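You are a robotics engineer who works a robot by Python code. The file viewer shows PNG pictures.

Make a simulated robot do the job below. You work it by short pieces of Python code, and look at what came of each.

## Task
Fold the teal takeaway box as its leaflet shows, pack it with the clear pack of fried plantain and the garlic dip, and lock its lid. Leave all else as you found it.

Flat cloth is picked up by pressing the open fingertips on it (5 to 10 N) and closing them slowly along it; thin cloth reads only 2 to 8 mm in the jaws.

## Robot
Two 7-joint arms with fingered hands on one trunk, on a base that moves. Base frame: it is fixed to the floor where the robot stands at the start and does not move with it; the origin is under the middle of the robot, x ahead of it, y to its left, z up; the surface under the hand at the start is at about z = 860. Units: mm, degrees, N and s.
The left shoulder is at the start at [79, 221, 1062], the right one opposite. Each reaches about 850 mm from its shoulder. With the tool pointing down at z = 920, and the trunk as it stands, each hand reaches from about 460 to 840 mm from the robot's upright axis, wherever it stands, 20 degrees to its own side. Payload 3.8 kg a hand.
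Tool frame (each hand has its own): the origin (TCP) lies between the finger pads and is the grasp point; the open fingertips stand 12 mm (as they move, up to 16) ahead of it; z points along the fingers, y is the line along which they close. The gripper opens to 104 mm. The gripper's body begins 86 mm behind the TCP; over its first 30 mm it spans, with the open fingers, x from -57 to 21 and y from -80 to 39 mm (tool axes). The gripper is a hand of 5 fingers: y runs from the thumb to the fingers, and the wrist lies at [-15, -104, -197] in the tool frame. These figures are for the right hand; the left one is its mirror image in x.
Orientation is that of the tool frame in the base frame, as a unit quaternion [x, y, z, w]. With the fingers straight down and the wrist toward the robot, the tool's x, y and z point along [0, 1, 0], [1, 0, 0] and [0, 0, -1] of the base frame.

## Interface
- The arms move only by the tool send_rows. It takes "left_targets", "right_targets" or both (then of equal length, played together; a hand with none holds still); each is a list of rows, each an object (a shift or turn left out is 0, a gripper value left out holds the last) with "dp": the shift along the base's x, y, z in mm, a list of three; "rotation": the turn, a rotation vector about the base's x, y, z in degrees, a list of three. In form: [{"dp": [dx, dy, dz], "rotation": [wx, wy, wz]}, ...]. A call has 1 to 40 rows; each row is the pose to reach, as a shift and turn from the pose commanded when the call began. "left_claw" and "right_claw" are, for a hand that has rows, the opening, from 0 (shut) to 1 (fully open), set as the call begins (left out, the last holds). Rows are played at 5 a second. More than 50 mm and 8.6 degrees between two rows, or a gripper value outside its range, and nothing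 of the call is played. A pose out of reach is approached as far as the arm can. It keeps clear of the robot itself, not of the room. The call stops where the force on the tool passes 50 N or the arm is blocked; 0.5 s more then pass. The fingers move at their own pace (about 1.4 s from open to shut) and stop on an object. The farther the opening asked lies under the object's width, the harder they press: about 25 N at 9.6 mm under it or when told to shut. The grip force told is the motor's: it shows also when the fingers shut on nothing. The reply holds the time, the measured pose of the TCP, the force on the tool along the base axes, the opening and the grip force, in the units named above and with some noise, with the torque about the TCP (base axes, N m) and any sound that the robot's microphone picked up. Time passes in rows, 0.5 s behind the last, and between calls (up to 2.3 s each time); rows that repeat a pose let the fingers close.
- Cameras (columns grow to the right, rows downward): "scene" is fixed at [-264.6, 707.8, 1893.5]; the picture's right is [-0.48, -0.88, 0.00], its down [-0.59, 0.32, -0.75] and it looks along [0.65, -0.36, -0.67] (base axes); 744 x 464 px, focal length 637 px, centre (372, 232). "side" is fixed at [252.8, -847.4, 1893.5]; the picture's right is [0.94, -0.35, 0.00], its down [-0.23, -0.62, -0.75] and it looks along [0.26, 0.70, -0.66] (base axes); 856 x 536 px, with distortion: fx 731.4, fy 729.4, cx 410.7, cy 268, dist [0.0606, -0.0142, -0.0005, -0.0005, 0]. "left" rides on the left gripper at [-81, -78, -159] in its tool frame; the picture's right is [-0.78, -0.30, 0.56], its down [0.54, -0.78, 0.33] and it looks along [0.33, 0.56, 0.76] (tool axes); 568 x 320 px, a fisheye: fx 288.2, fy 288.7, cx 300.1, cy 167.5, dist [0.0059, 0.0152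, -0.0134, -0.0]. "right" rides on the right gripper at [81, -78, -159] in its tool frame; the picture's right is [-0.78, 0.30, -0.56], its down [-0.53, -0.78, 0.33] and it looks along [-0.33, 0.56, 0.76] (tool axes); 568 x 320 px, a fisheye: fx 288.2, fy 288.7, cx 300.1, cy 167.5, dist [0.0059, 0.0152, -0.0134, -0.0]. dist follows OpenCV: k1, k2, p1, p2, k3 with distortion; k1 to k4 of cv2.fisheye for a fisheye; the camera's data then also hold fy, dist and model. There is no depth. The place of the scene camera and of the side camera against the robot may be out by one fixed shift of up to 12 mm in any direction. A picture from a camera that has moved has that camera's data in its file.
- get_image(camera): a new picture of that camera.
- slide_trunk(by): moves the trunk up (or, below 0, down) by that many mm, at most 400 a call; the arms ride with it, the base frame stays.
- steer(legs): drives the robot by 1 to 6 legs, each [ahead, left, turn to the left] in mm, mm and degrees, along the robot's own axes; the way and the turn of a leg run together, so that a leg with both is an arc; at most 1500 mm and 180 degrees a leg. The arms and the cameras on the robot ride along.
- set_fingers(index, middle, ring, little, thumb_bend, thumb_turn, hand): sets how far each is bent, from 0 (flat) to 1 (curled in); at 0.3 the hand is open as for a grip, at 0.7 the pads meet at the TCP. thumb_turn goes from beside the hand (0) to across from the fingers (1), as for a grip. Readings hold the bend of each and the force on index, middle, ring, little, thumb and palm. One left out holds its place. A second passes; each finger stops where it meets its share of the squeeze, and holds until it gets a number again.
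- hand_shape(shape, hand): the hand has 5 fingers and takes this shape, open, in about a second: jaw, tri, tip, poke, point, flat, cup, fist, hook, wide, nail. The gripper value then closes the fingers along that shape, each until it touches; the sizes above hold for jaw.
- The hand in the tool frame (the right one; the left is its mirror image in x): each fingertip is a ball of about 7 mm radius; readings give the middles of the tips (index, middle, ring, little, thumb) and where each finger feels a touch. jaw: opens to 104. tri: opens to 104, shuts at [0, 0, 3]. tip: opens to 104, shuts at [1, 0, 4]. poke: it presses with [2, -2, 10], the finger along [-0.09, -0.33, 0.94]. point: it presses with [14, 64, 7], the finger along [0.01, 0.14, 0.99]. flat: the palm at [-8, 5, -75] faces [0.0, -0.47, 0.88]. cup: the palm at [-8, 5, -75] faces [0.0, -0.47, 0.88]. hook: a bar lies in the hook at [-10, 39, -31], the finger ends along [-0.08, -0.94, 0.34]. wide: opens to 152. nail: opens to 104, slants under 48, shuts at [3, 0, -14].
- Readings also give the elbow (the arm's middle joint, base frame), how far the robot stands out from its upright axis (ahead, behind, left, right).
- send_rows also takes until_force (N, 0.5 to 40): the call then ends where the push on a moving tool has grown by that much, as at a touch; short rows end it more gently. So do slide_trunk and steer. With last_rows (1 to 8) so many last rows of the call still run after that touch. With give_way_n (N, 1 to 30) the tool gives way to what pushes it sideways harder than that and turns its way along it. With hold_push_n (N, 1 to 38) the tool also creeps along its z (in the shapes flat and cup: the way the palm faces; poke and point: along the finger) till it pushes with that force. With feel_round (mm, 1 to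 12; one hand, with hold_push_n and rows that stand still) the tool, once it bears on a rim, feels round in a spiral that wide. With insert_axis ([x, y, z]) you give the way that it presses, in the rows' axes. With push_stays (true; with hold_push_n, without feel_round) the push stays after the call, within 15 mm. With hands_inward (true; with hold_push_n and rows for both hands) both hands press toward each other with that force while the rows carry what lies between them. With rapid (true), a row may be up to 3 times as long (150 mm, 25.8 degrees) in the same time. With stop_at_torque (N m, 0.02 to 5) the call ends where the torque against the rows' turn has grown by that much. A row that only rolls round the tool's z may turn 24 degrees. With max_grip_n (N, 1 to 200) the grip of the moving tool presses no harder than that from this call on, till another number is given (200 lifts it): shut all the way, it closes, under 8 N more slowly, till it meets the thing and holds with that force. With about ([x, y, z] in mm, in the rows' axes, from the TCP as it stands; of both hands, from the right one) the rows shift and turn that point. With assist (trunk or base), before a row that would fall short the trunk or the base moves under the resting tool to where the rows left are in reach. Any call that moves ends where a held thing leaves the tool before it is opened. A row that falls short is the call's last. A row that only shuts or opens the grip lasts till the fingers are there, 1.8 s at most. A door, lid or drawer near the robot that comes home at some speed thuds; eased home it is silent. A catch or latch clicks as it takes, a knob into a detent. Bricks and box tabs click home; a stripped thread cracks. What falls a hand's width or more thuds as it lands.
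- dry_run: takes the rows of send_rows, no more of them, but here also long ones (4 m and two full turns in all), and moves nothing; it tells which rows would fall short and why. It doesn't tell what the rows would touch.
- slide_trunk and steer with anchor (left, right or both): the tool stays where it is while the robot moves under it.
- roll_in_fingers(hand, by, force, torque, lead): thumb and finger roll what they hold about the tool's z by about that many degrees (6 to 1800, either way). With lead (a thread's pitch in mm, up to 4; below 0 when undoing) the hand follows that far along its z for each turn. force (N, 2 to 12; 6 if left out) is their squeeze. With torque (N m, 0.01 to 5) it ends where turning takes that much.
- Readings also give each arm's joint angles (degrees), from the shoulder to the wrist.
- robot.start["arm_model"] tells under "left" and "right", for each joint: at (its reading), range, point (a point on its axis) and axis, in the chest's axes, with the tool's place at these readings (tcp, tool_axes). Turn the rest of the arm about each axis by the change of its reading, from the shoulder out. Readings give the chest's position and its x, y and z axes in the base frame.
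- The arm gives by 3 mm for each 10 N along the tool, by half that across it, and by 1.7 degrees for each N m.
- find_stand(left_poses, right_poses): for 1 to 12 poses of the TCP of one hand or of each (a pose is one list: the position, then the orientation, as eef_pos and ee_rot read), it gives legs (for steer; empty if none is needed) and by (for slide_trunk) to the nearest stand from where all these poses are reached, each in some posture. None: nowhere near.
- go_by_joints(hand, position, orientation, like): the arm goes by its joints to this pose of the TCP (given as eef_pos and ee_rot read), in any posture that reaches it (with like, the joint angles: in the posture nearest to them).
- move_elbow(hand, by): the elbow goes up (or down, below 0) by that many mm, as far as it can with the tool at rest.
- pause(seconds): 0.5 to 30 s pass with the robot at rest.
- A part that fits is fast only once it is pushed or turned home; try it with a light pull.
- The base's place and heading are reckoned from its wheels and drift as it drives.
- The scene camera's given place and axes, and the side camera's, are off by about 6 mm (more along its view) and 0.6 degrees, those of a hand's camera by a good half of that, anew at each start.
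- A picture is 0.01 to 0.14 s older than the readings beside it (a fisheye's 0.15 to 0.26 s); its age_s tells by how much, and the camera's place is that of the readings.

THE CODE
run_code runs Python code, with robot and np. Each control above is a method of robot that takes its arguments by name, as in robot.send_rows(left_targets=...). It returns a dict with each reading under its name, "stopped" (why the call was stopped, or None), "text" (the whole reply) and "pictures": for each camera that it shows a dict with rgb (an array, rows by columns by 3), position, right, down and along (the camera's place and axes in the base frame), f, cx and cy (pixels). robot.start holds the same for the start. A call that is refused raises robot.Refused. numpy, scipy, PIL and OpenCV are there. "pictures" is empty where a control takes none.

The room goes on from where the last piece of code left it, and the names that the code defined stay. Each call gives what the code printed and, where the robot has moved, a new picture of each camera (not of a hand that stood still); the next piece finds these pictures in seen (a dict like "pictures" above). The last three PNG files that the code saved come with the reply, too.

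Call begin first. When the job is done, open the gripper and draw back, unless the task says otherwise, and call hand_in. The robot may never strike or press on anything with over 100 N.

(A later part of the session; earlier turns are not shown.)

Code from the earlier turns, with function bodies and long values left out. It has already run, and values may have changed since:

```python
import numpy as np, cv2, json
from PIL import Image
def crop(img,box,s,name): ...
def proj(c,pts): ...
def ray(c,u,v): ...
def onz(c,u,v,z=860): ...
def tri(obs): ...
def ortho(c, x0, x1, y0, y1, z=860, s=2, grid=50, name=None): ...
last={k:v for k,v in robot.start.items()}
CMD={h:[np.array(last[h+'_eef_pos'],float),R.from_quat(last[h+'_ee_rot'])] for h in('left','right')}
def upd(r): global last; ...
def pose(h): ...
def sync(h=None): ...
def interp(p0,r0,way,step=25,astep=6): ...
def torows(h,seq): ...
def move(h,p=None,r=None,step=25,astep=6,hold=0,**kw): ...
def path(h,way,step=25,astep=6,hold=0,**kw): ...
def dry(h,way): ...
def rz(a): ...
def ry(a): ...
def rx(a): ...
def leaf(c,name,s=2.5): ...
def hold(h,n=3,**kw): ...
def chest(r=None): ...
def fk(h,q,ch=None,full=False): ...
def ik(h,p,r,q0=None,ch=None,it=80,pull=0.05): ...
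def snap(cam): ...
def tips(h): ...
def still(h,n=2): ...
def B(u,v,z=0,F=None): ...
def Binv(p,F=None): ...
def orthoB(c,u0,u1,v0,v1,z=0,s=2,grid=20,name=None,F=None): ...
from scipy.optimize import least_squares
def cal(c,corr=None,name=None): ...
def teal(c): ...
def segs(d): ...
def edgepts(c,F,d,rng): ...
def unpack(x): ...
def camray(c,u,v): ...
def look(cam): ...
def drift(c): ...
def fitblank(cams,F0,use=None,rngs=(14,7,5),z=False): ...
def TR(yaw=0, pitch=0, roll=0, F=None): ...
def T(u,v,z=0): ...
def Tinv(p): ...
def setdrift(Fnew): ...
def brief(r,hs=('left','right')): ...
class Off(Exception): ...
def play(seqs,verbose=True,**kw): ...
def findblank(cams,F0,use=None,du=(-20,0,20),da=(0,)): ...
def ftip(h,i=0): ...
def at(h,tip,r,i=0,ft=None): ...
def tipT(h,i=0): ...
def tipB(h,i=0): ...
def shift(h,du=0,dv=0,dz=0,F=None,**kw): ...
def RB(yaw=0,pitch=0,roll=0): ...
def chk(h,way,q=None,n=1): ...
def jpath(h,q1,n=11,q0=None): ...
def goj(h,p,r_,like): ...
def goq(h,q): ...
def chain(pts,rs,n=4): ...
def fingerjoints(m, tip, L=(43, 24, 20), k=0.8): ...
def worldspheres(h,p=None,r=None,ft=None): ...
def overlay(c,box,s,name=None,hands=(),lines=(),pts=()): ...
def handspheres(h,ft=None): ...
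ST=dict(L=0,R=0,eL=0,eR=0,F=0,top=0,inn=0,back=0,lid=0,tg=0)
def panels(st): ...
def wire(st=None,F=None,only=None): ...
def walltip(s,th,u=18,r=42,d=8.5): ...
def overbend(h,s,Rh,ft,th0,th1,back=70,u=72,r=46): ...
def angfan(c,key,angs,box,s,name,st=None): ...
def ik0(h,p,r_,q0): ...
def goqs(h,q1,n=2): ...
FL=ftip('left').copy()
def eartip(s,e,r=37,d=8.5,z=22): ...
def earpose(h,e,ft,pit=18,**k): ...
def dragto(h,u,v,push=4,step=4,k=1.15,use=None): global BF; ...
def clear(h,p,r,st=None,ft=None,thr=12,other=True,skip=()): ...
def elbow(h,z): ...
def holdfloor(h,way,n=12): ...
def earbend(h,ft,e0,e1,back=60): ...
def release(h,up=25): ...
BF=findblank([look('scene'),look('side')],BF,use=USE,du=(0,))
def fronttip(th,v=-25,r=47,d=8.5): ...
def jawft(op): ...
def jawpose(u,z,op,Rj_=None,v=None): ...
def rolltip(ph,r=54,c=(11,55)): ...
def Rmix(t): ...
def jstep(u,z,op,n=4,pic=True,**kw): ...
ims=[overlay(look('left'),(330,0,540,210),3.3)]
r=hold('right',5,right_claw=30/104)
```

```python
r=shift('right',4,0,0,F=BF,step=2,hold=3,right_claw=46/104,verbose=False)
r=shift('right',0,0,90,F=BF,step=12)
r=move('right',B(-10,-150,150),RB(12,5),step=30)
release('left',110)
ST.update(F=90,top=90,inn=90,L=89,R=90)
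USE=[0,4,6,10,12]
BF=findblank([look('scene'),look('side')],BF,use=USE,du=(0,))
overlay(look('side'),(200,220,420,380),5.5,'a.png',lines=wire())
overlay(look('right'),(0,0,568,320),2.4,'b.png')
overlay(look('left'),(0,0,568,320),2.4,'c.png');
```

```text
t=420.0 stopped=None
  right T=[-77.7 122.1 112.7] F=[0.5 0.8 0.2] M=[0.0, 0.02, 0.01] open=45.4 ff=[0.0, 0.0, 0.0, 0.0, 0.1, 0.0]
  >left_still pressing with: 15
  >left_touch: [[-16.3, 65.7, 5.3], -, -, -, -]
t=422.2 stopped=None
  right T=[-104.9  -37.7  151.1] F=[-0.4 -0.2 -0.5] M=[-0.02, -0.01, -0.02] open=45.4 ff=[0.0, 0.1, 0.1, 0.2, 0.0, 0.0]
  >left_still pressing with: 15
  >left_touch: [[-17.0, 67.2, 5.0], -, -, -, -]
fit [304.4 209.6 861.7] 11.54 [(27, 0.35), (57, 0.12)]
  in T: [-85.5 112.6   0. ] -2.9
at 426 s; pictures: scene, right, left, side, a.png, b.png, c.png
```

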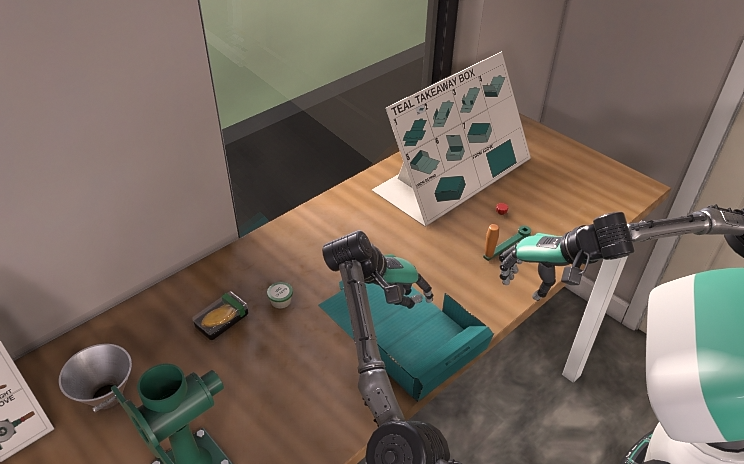

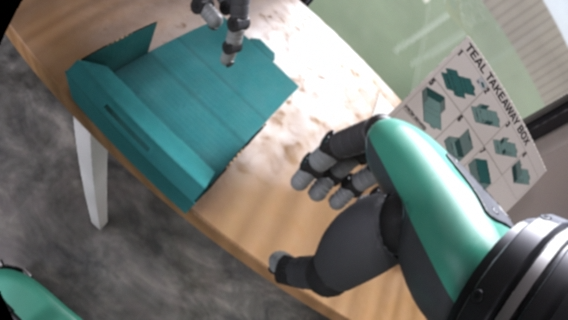

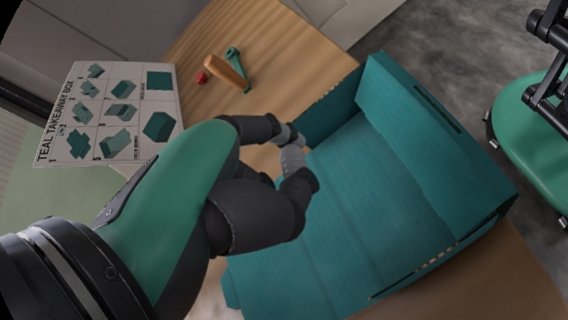

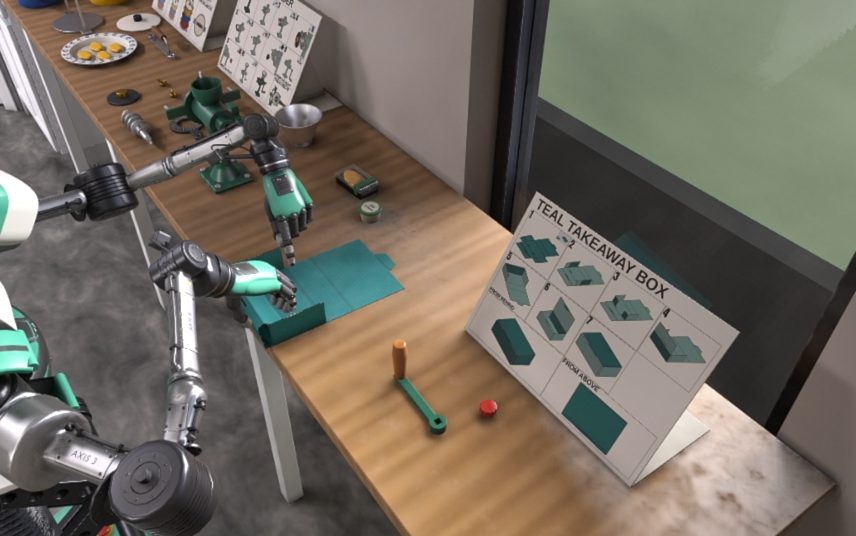

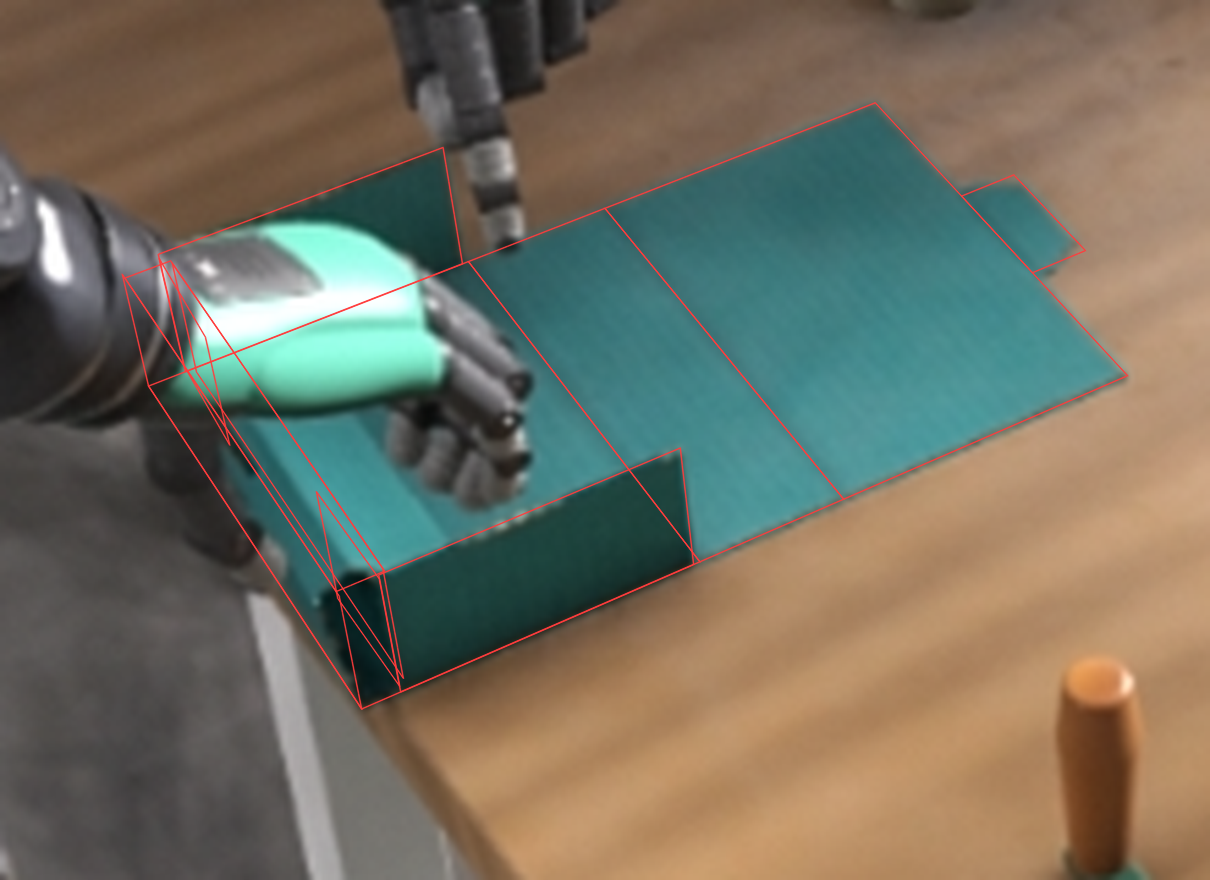

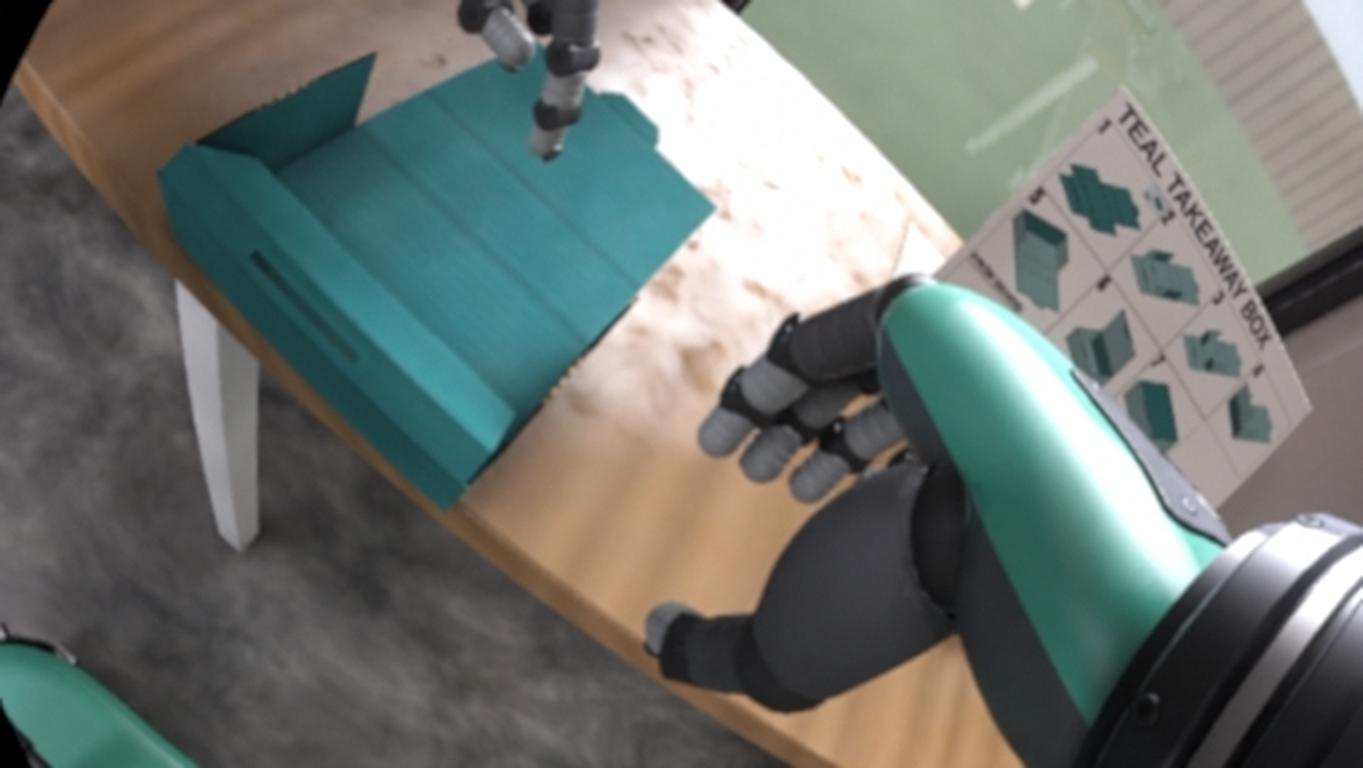

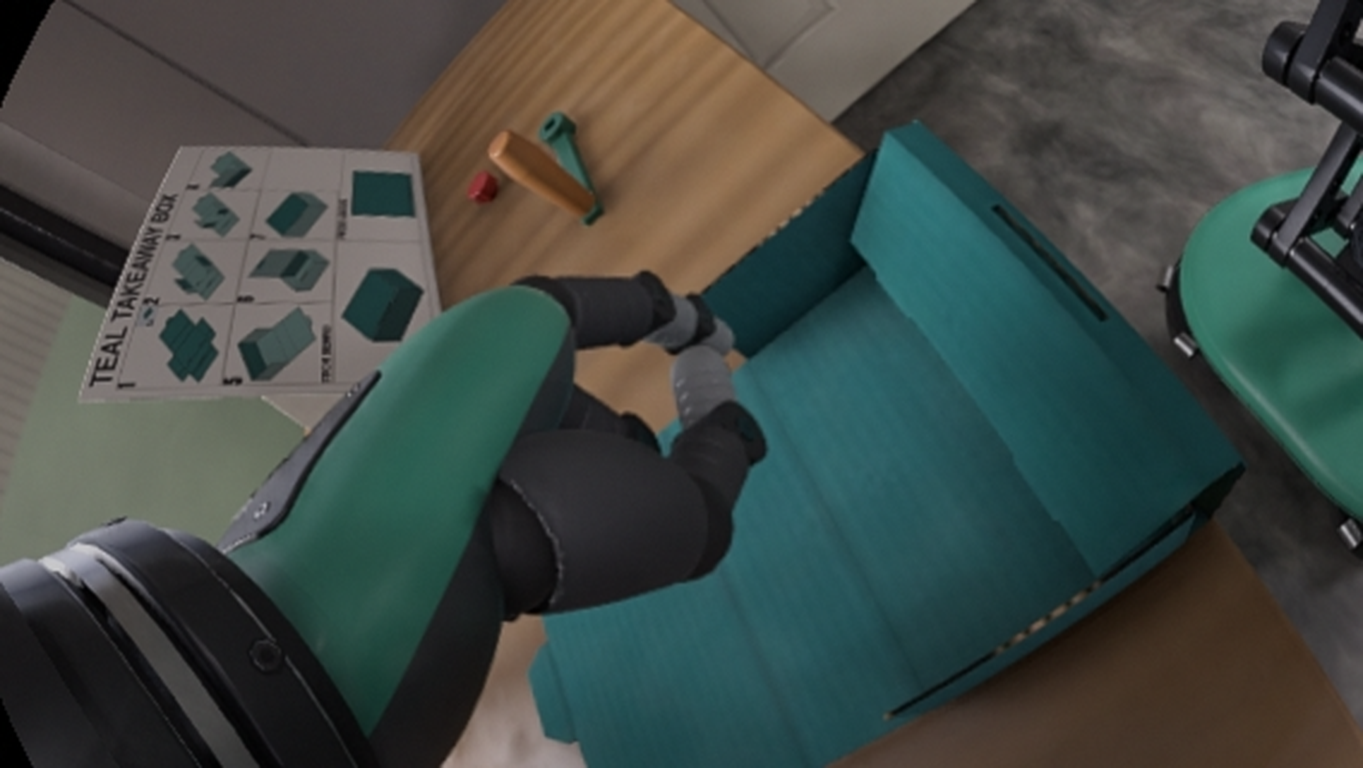

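```python
def corner(st,k,i):
    o,a,b=panels(st)[k];return B(*[o,o+a,o+a+b,o+b][i])
def fitst(keys,obs,st0=None):
    st0=dict(st0 or ST)
    def res(x):
        st={**st0,**dict(zip(keys,x))}
        return np.concatenate([proj(c,corner(st,k,i))[0]-np.array(uv) for c,k,i,uv in obs])
    s=least_squares(res,[st0[k] for k in keys]);print(dict(zip(keys,s.x.round(1))),s.fun.round(1));return {**st0,**dict(zip(keys,s.x))}
cl,cr=look('left'),look('right')
def px(x,y,s=2.4,o=(0,0)): return ((x+.5)/s-.5+o[0],(y+.5)/s-.5+o[1])
st=fitst(['F','top','inn'],[(cl,'inn',1,px(851,238)),(cl,'inn',0,px(886,133)),(cl,'F',1,px(918,121)),(cl,'F',2,px(1245,466)),(cr,'inn',1,px(514,412)),(cr,'inn',2,px(255,157)),(cr,'inn',3,px(190,146)),(cr,'F',2,px(160,175)),(cr,'F',1,px(447,508))],{**ST,'F':80,'top':60,'inn':70})
for k in('F','top','inn'):print(k,Binv(corner(st,k,1)))
overlay(cl,(260,20,568,320),3.5,'a.png',lines=wire(st))
overlay(cr,(40,0,320,240),4,'b.png',lines=wire(st));
```

```text
{'F': np.float64(78.6), 'top': np.float64(78.4), 'inn': np.float64(61.6)} [-3.5 -1.  -0.6 -0.1 -1.8 -2.2 -1.3 -3.5  0.3  1.9 -0.9  1.7 -2.7  2.9 -4.4  0.6  5.1 -5.6]
F [-11.1 -96.   54.9]
top [  5.  -93.5  61.7]
inn [ 47.6 -92.   27.8]
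at 426 s; pictures: a.png, b.png
```

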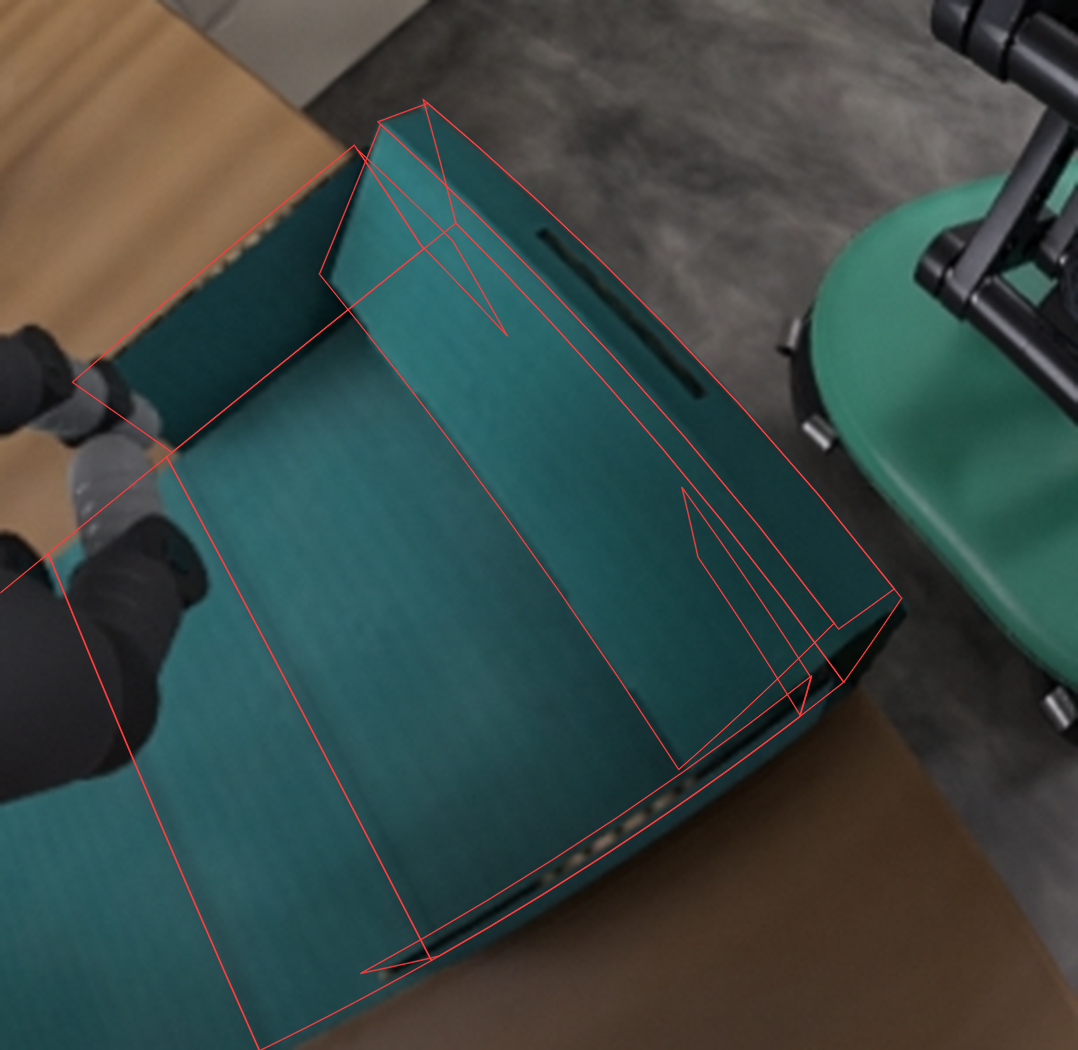

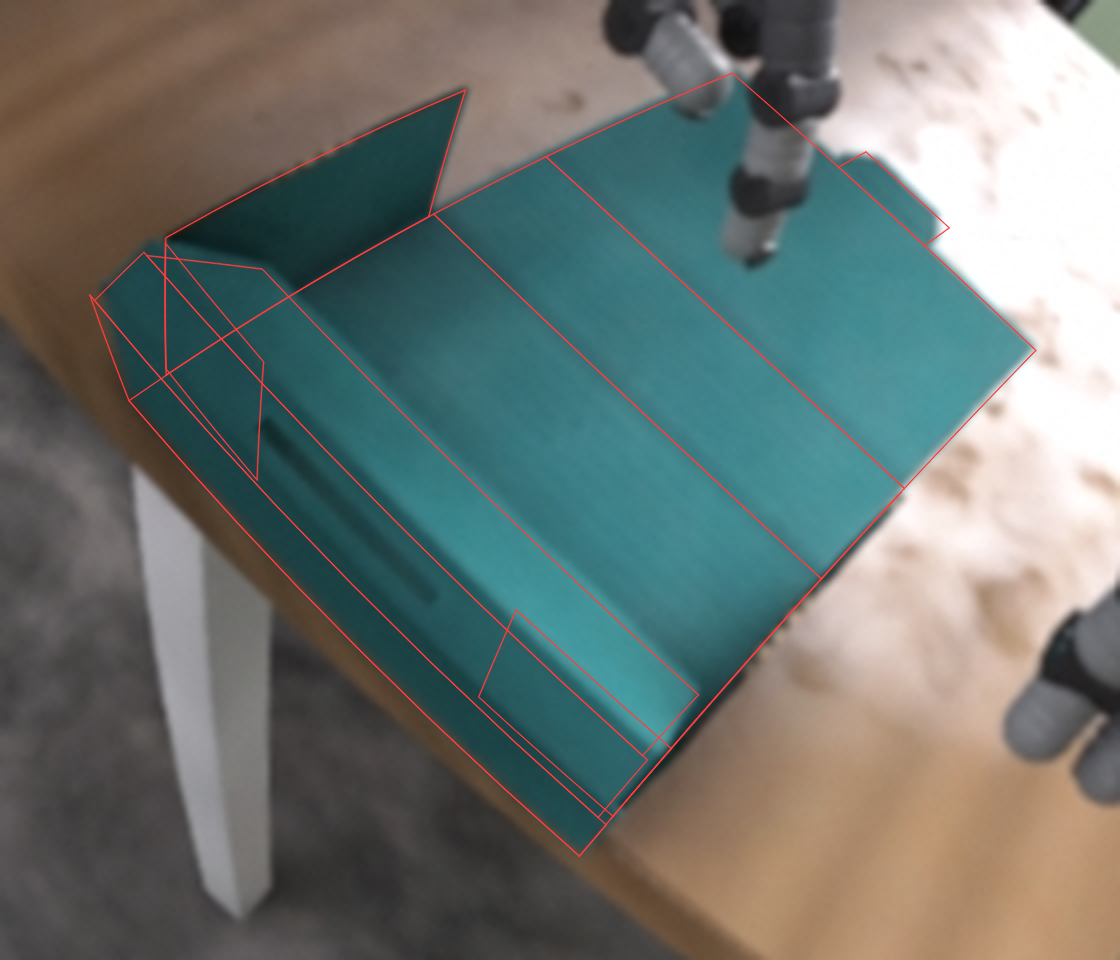

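```python
ST.update(st)
Lh=RB(-95,0)
wayL=[at('left',B(103,-5,100),Lh,ft=FL),at('left',B(103,-5,14),Lh,ft=FL)]
print(clear('left',*wayL[-1],thr=15))
holdfloor('left',wayL,8)
BF=findblank([look('scene'),look('side')],BF,use=USE,du=(0,))
Rj=RB(3,0);VJ=-18
def jstep(u,z,op,n=4,pic=True,**kw):
    p,r_=jawpose(u,z,op)
    seq=interp(*CMD['right'],[(p,r_)],step=max(1e-3,np.linalg.norm(p-CMD['right'][0])/n+1e-3),astep=8)
    r=play({'right':seq+[seq[-1]]*3},right_claw=op/104,**kw)
    t=Binv(tips('right'));print('  mid',t[1],'thumb',t[4],'grip',r['right_grip_force'])
    if pic: ims.append(overlay(look('left'),(330,0,540,210),3.3))
    return r
path('right',[jawpose(43,140,53),jawpose(43,85,53)],step=25,right_claw=53/104,verbose=False)
ims=[]
r=jstep(43,46,53,n=8,pic=False);assert max(r['right_finger forces'])<4
r=jstep(42,35,45,n=3,pic=False);assert max(r['right_finger forces'])<5
r=jstep(38,27,35,n=3);assert max(r['right_finger forces'])<6
r=jstep(31,24,27,n=3)
Image.fromarray(np.hstack(ims)).save('c.png')
```

```text
['floor:index12 8', 'L:thumb4 13', 'TABLE:index12 10']
t=430.5 stopped=None
  left T=[ 38.8 163.9   6.2] F=[1.  1.1 7.9] M=[-0.49, 0.07, -0.01] open=0.3 ff=[7.7, 0.0, 0.0, 0.1, 0.1, 0.0]
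  >left_mean force: [0.23, 1.32, 6.58]
  >left_still pressing with: 8
  >left_touch: [[-15.4, 66.4, 4.6], -, -, -, -]
  >right_mean force: [0.02, 0.0, 0.0]
hold at [102.6  -3.2   5.2]
fit [304.6 209.3 861.7] 11.59 [(30, 0.19), (51, 0.15)]
  in T: [-85.5 112.3   0. ] -2.85
t=435.1 stopped=None
  right T=[-76.6 104.7  51.9] F=[ 0.4 -0.   0.5] M=[0.03, 0.04, -0.02] open=52.4 ff=[0.0, 0.0, 0.0, 0.0, 0.1, 0.1]
  >left_mean force: [0.23, 1.77, 8.24]
  >left_still pressing with: 8
  >left_touch: [[-15.0, 65.5, 5.7], -, -, -, -]
  >right_mean force: [0.08, -0.27, 0.12]
  mid [ 43.9 -16.2  47.6] thumb [-24.   -9.4  49.5] grip 0.1
t=437.1 stopped=None
  right T=[-73.8 104.5  40.4] F=[-0.7  1.5 -0.8] M=[-0.02, 0.01, 0.02] open=43.8 ff=[0.3, 0.1, 0.1, 0.0, 0.0, 0.0]
  >left_mean force: [0.03, 1.35, 7.56]
  >left_still pressing with: 8
  >left_touch: [[-14.7, 66.6, 4.8], -, -, -, -]
  >right_mean force: [0.19, 0.02, 0.11]
  mid [ 42.5 -16.7  36.7] thumb [-18.4 -10.3  37. ] grip 0.0
t=438.4 stopped=None
  right T=[-71.9 105.7  31.2] F=[-0.2 -0.4 -0.5] M=[0.02, -0.02, -0.03] open=34.8 ff=[1.0, 0.0, 0.1, 0.0, 0.0, 0.0]
  >left_mean force: [-0.19, 1.13, 8.58]
  >left_still pressing with: 8
  >left_touch: [[-14.4, 66.4, 5.2], -, -, -, -]
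  >right_mean force: [0.98, 0.53, 0.23]
  >right_touch: [[5.7, 18.4, 6.8], -, -, -, -]
  mid [ 40.1 -15.9  27.2] thumb [-11.7  -7.1  29.1] grip 0.1
t=440.1 stopped=None
  right T=[-76.8 107.2  29.4] F=[-0.4  0.5  0.7] M=[-0.01, -0.02, -0.02] open=25.7 ff=[0.3, 0.0, 0.6, 0.0, 1.0, 0.0]
  >left_mean force: [0.58, 1.58, 8.53]
  >left_still pressing with: 8
  >left_touch: [[-15.4, 66.4, 5.5], -, -, -, -]
  >right_mean force: [-0.69, -0.56, 0.12]
  >right_touch: [-, -, [-26.4, 10.4, 0.3], -, [0.1, -9.6, 1.8]]
  mid [ 29.2 -14.3  27.2] thumb [-7.9 -5.4 27.6] grip 1.4
at 440 s; pictures: scene, right, left, side, c.png
```

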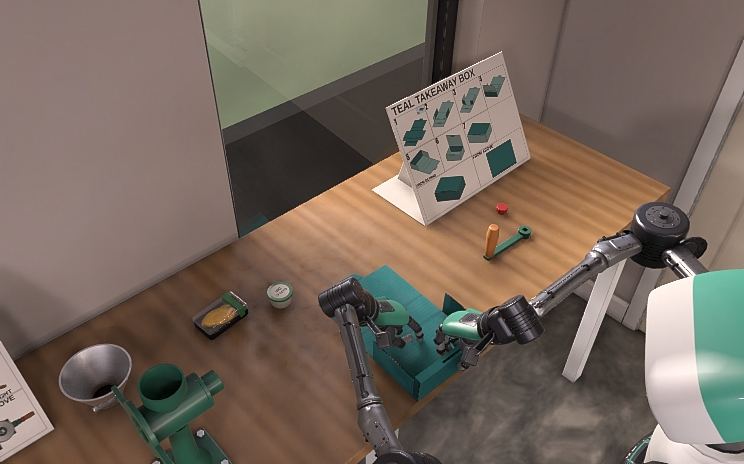

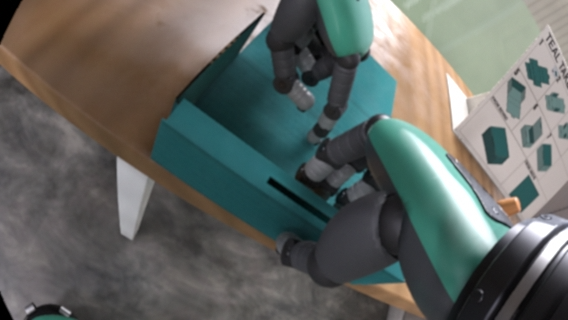

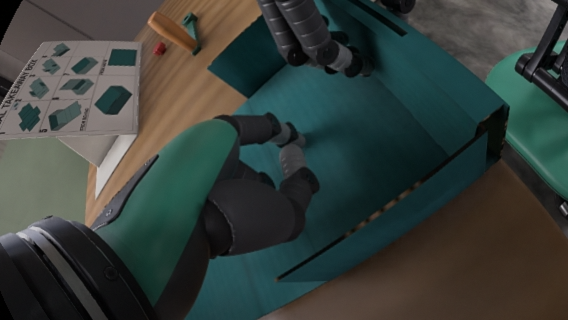

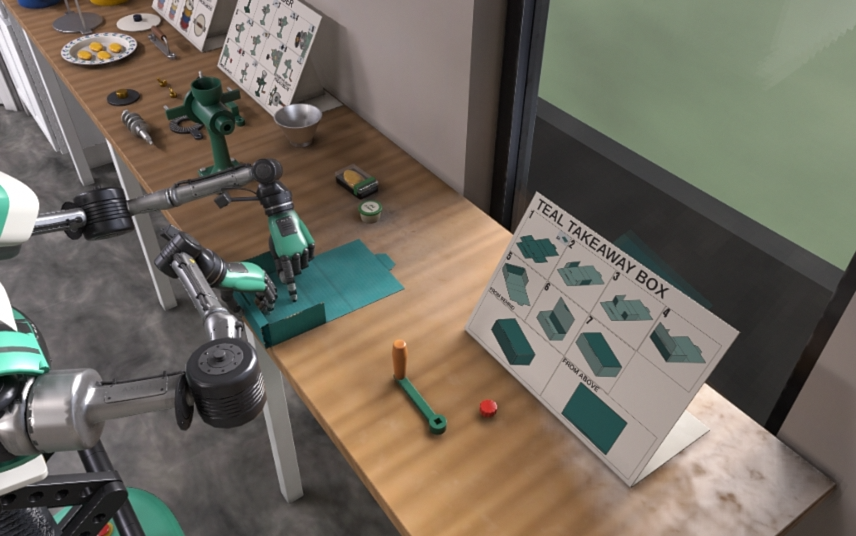

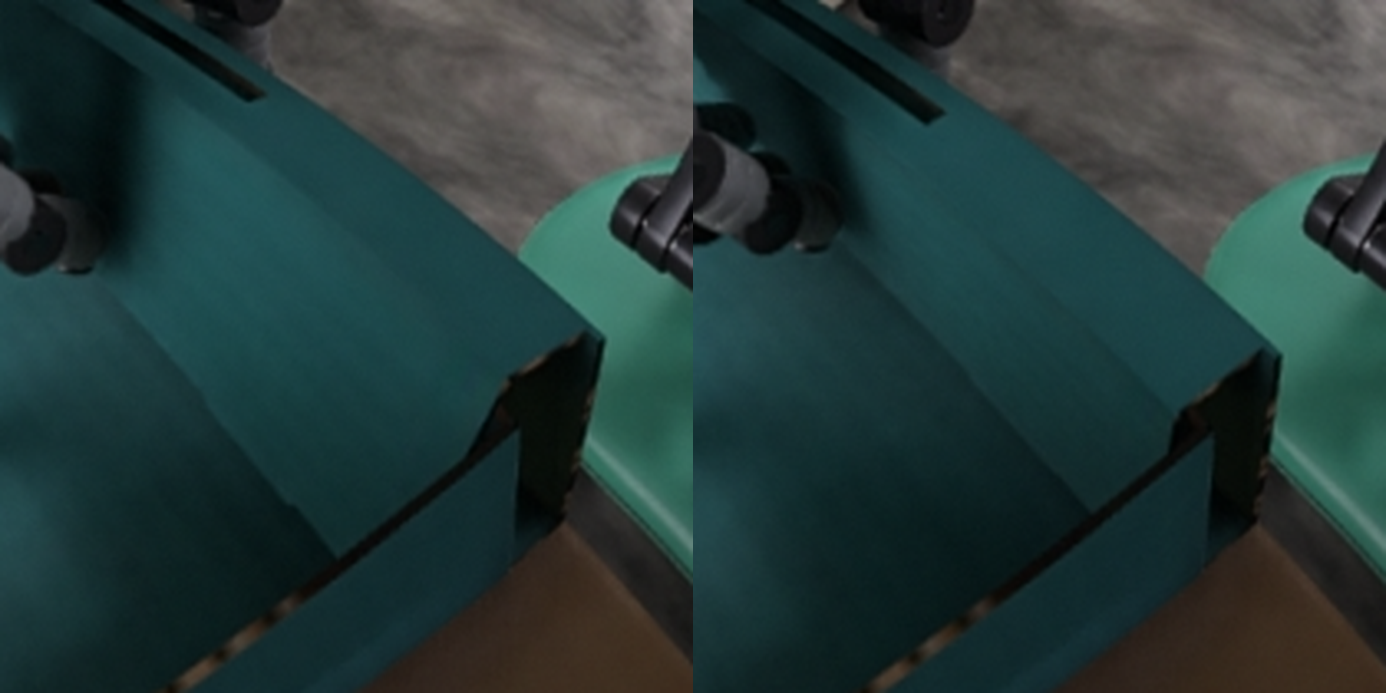

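```python
ST.update(F=90,top=88,inn=84)
cl=look('left')
L=[]
for a in(80,85,90):L+=wire({**ST,'L':a},only=['L'])
overlay(cl,(260,80,540,320),4.5,'a.png',lines=L+wire(only=['top']))
angfan(look('side'),'R',(80,85,90),(240,290,340,360),10,'b.png')
angfan(look('right'),'L',(80,85,90),(130,0,330,170),6,'c.png');
```

```text
at 440 s; pictures: a.png, b.png, c.png
```

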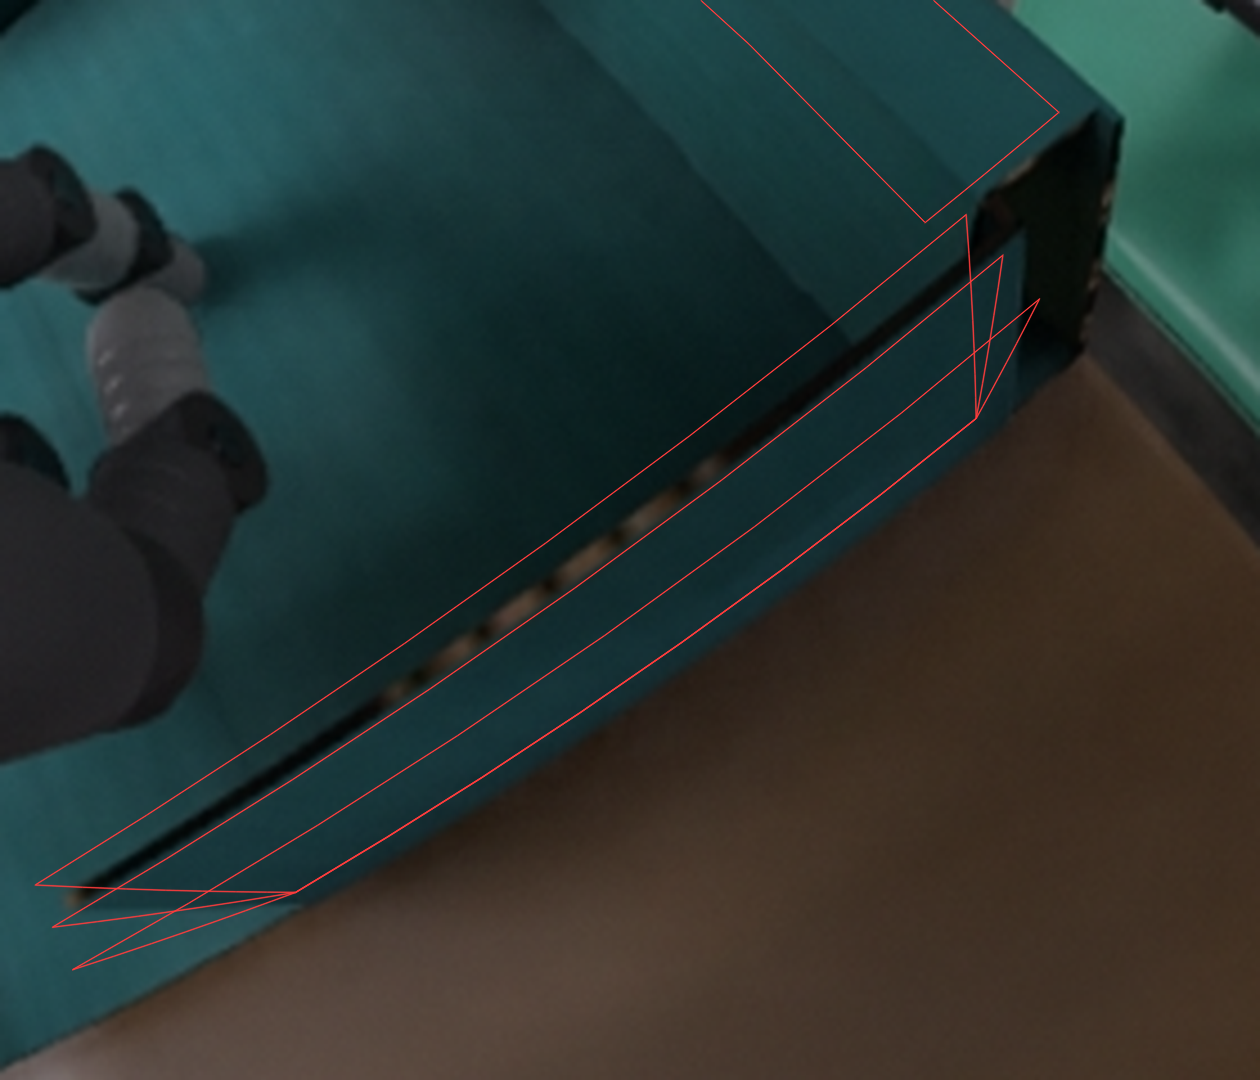

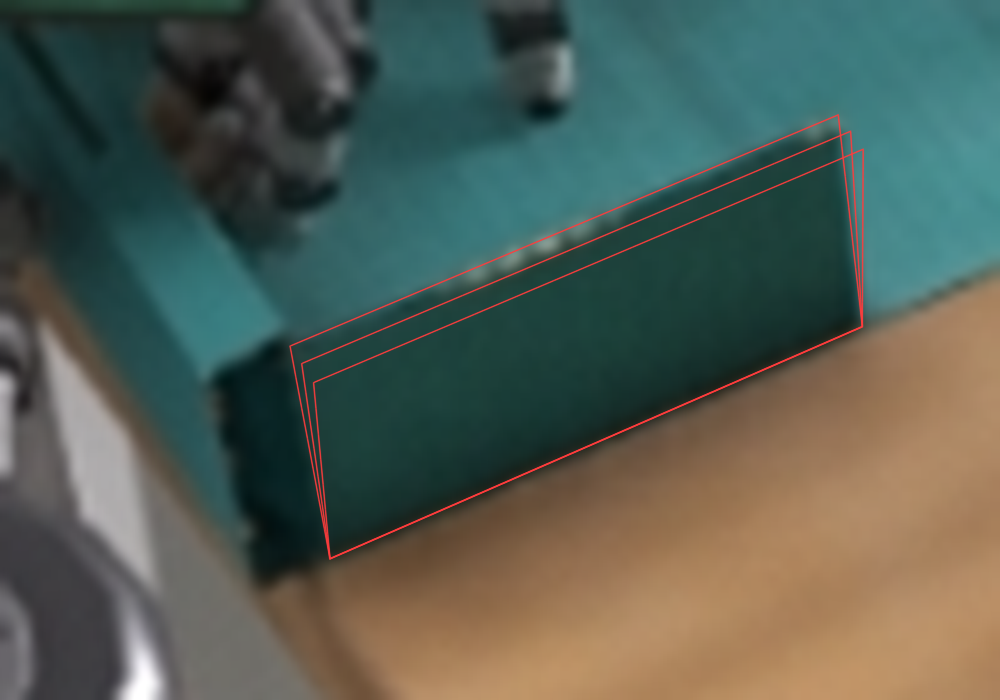

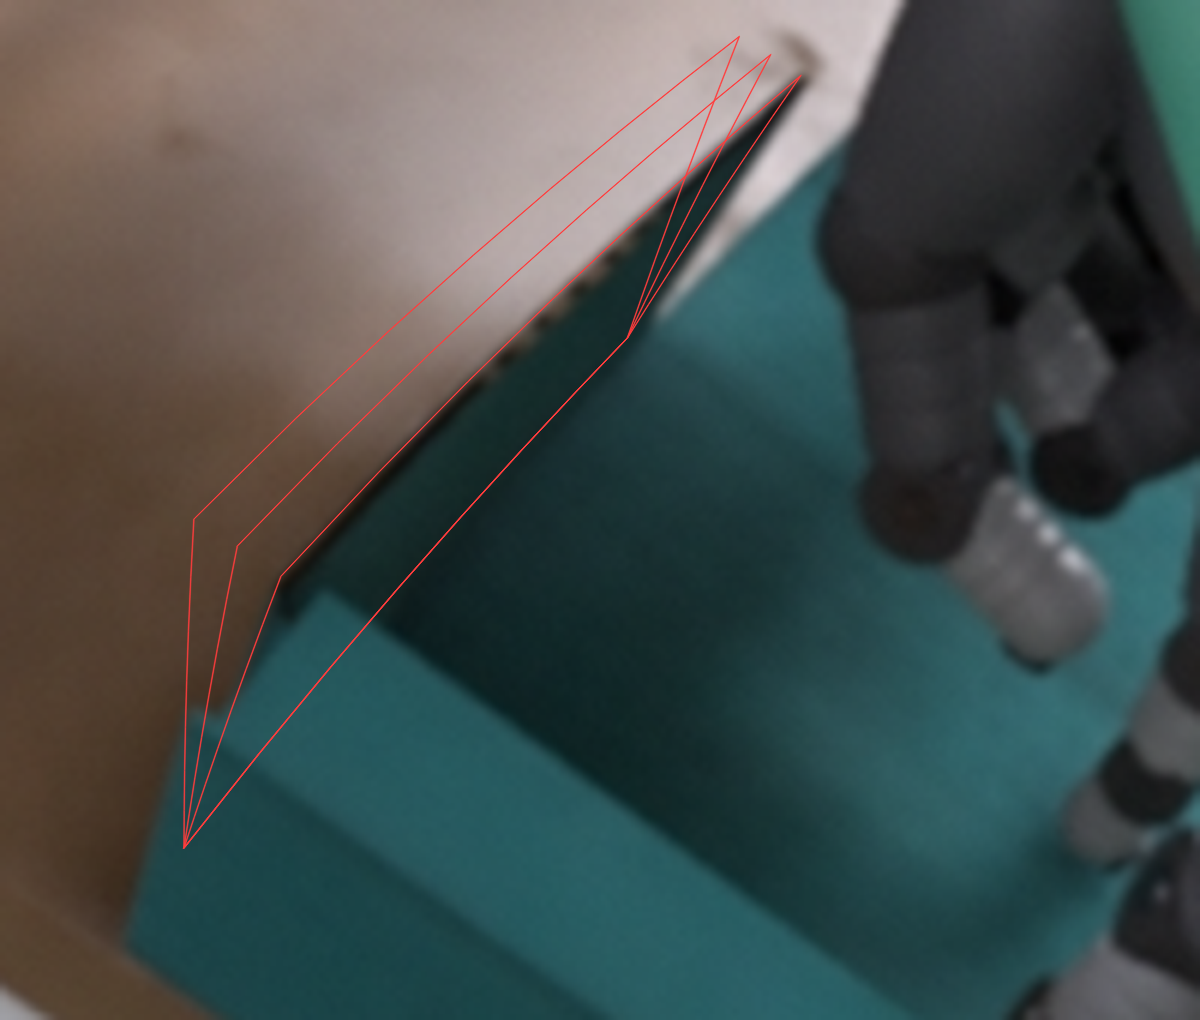

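```python
ims=[]
r=jstep(25.5,24,17,n=3)
r=jstep(24.5,21,17,n=3)
Image.fromarray(np.hstack(ims)).save('c.png')
```

```text
t=442.2 stopped=None
  right T=[-77.2 107.1  29. ] F=[-0.6 -0.3  0.4] M=[-0.02, 0.01, 0.02] open=15.5 ff=[0.7, 0.0, 0.6, 0.1, 2.3, 0.0]
  >left_mean force: [0.55, 1.03, 7.79]
  >left_still pressing with: 8
  >left_touch: [[-14.7, 67.7, 5.0], -, -, -, -]
  >right_mean force: [-1.39, -0.42, 0.81]
  >right_touch: [[6.2, 8.3, 3.4], -, [-27.2, 7.5, 0.4], -, [0.4, -9.1, 3.4]]
  mid [ 24.7 -15.3  24.6] thumb [-6.7 -5.2 25.7] grip 1.4
t=443.9 stopped=None
  right T=[-77.9 106.1  26.5] F=[-0.2 -0.8 -0.2] M=[0.01, -0.03, 0.03] open=17.3 ff=[0.4, 0.0, 0.6, 0.0, 0.5, 0.0]
  >left_mean force: [-0.33, 1.28, 8.5]
  >left_still pressing with: 8
  >left_touch: [[-14.8, 64.6, 4.8], -, -, -, -]
  >right_mean force: [0.75, -0.08, 0.5]
  >right_touch: [[5.5, 9.0, 3.7], -, [-26.8, 7.2, 0.4], -, [-0.5, -9.0, 2.6]]
  mid [ 23.9 -15.7  22.9] thumb [-7.8 -6.4 23.5] grip 1.6
at 444 s; pictures: scene, right, left, side, c.png
```

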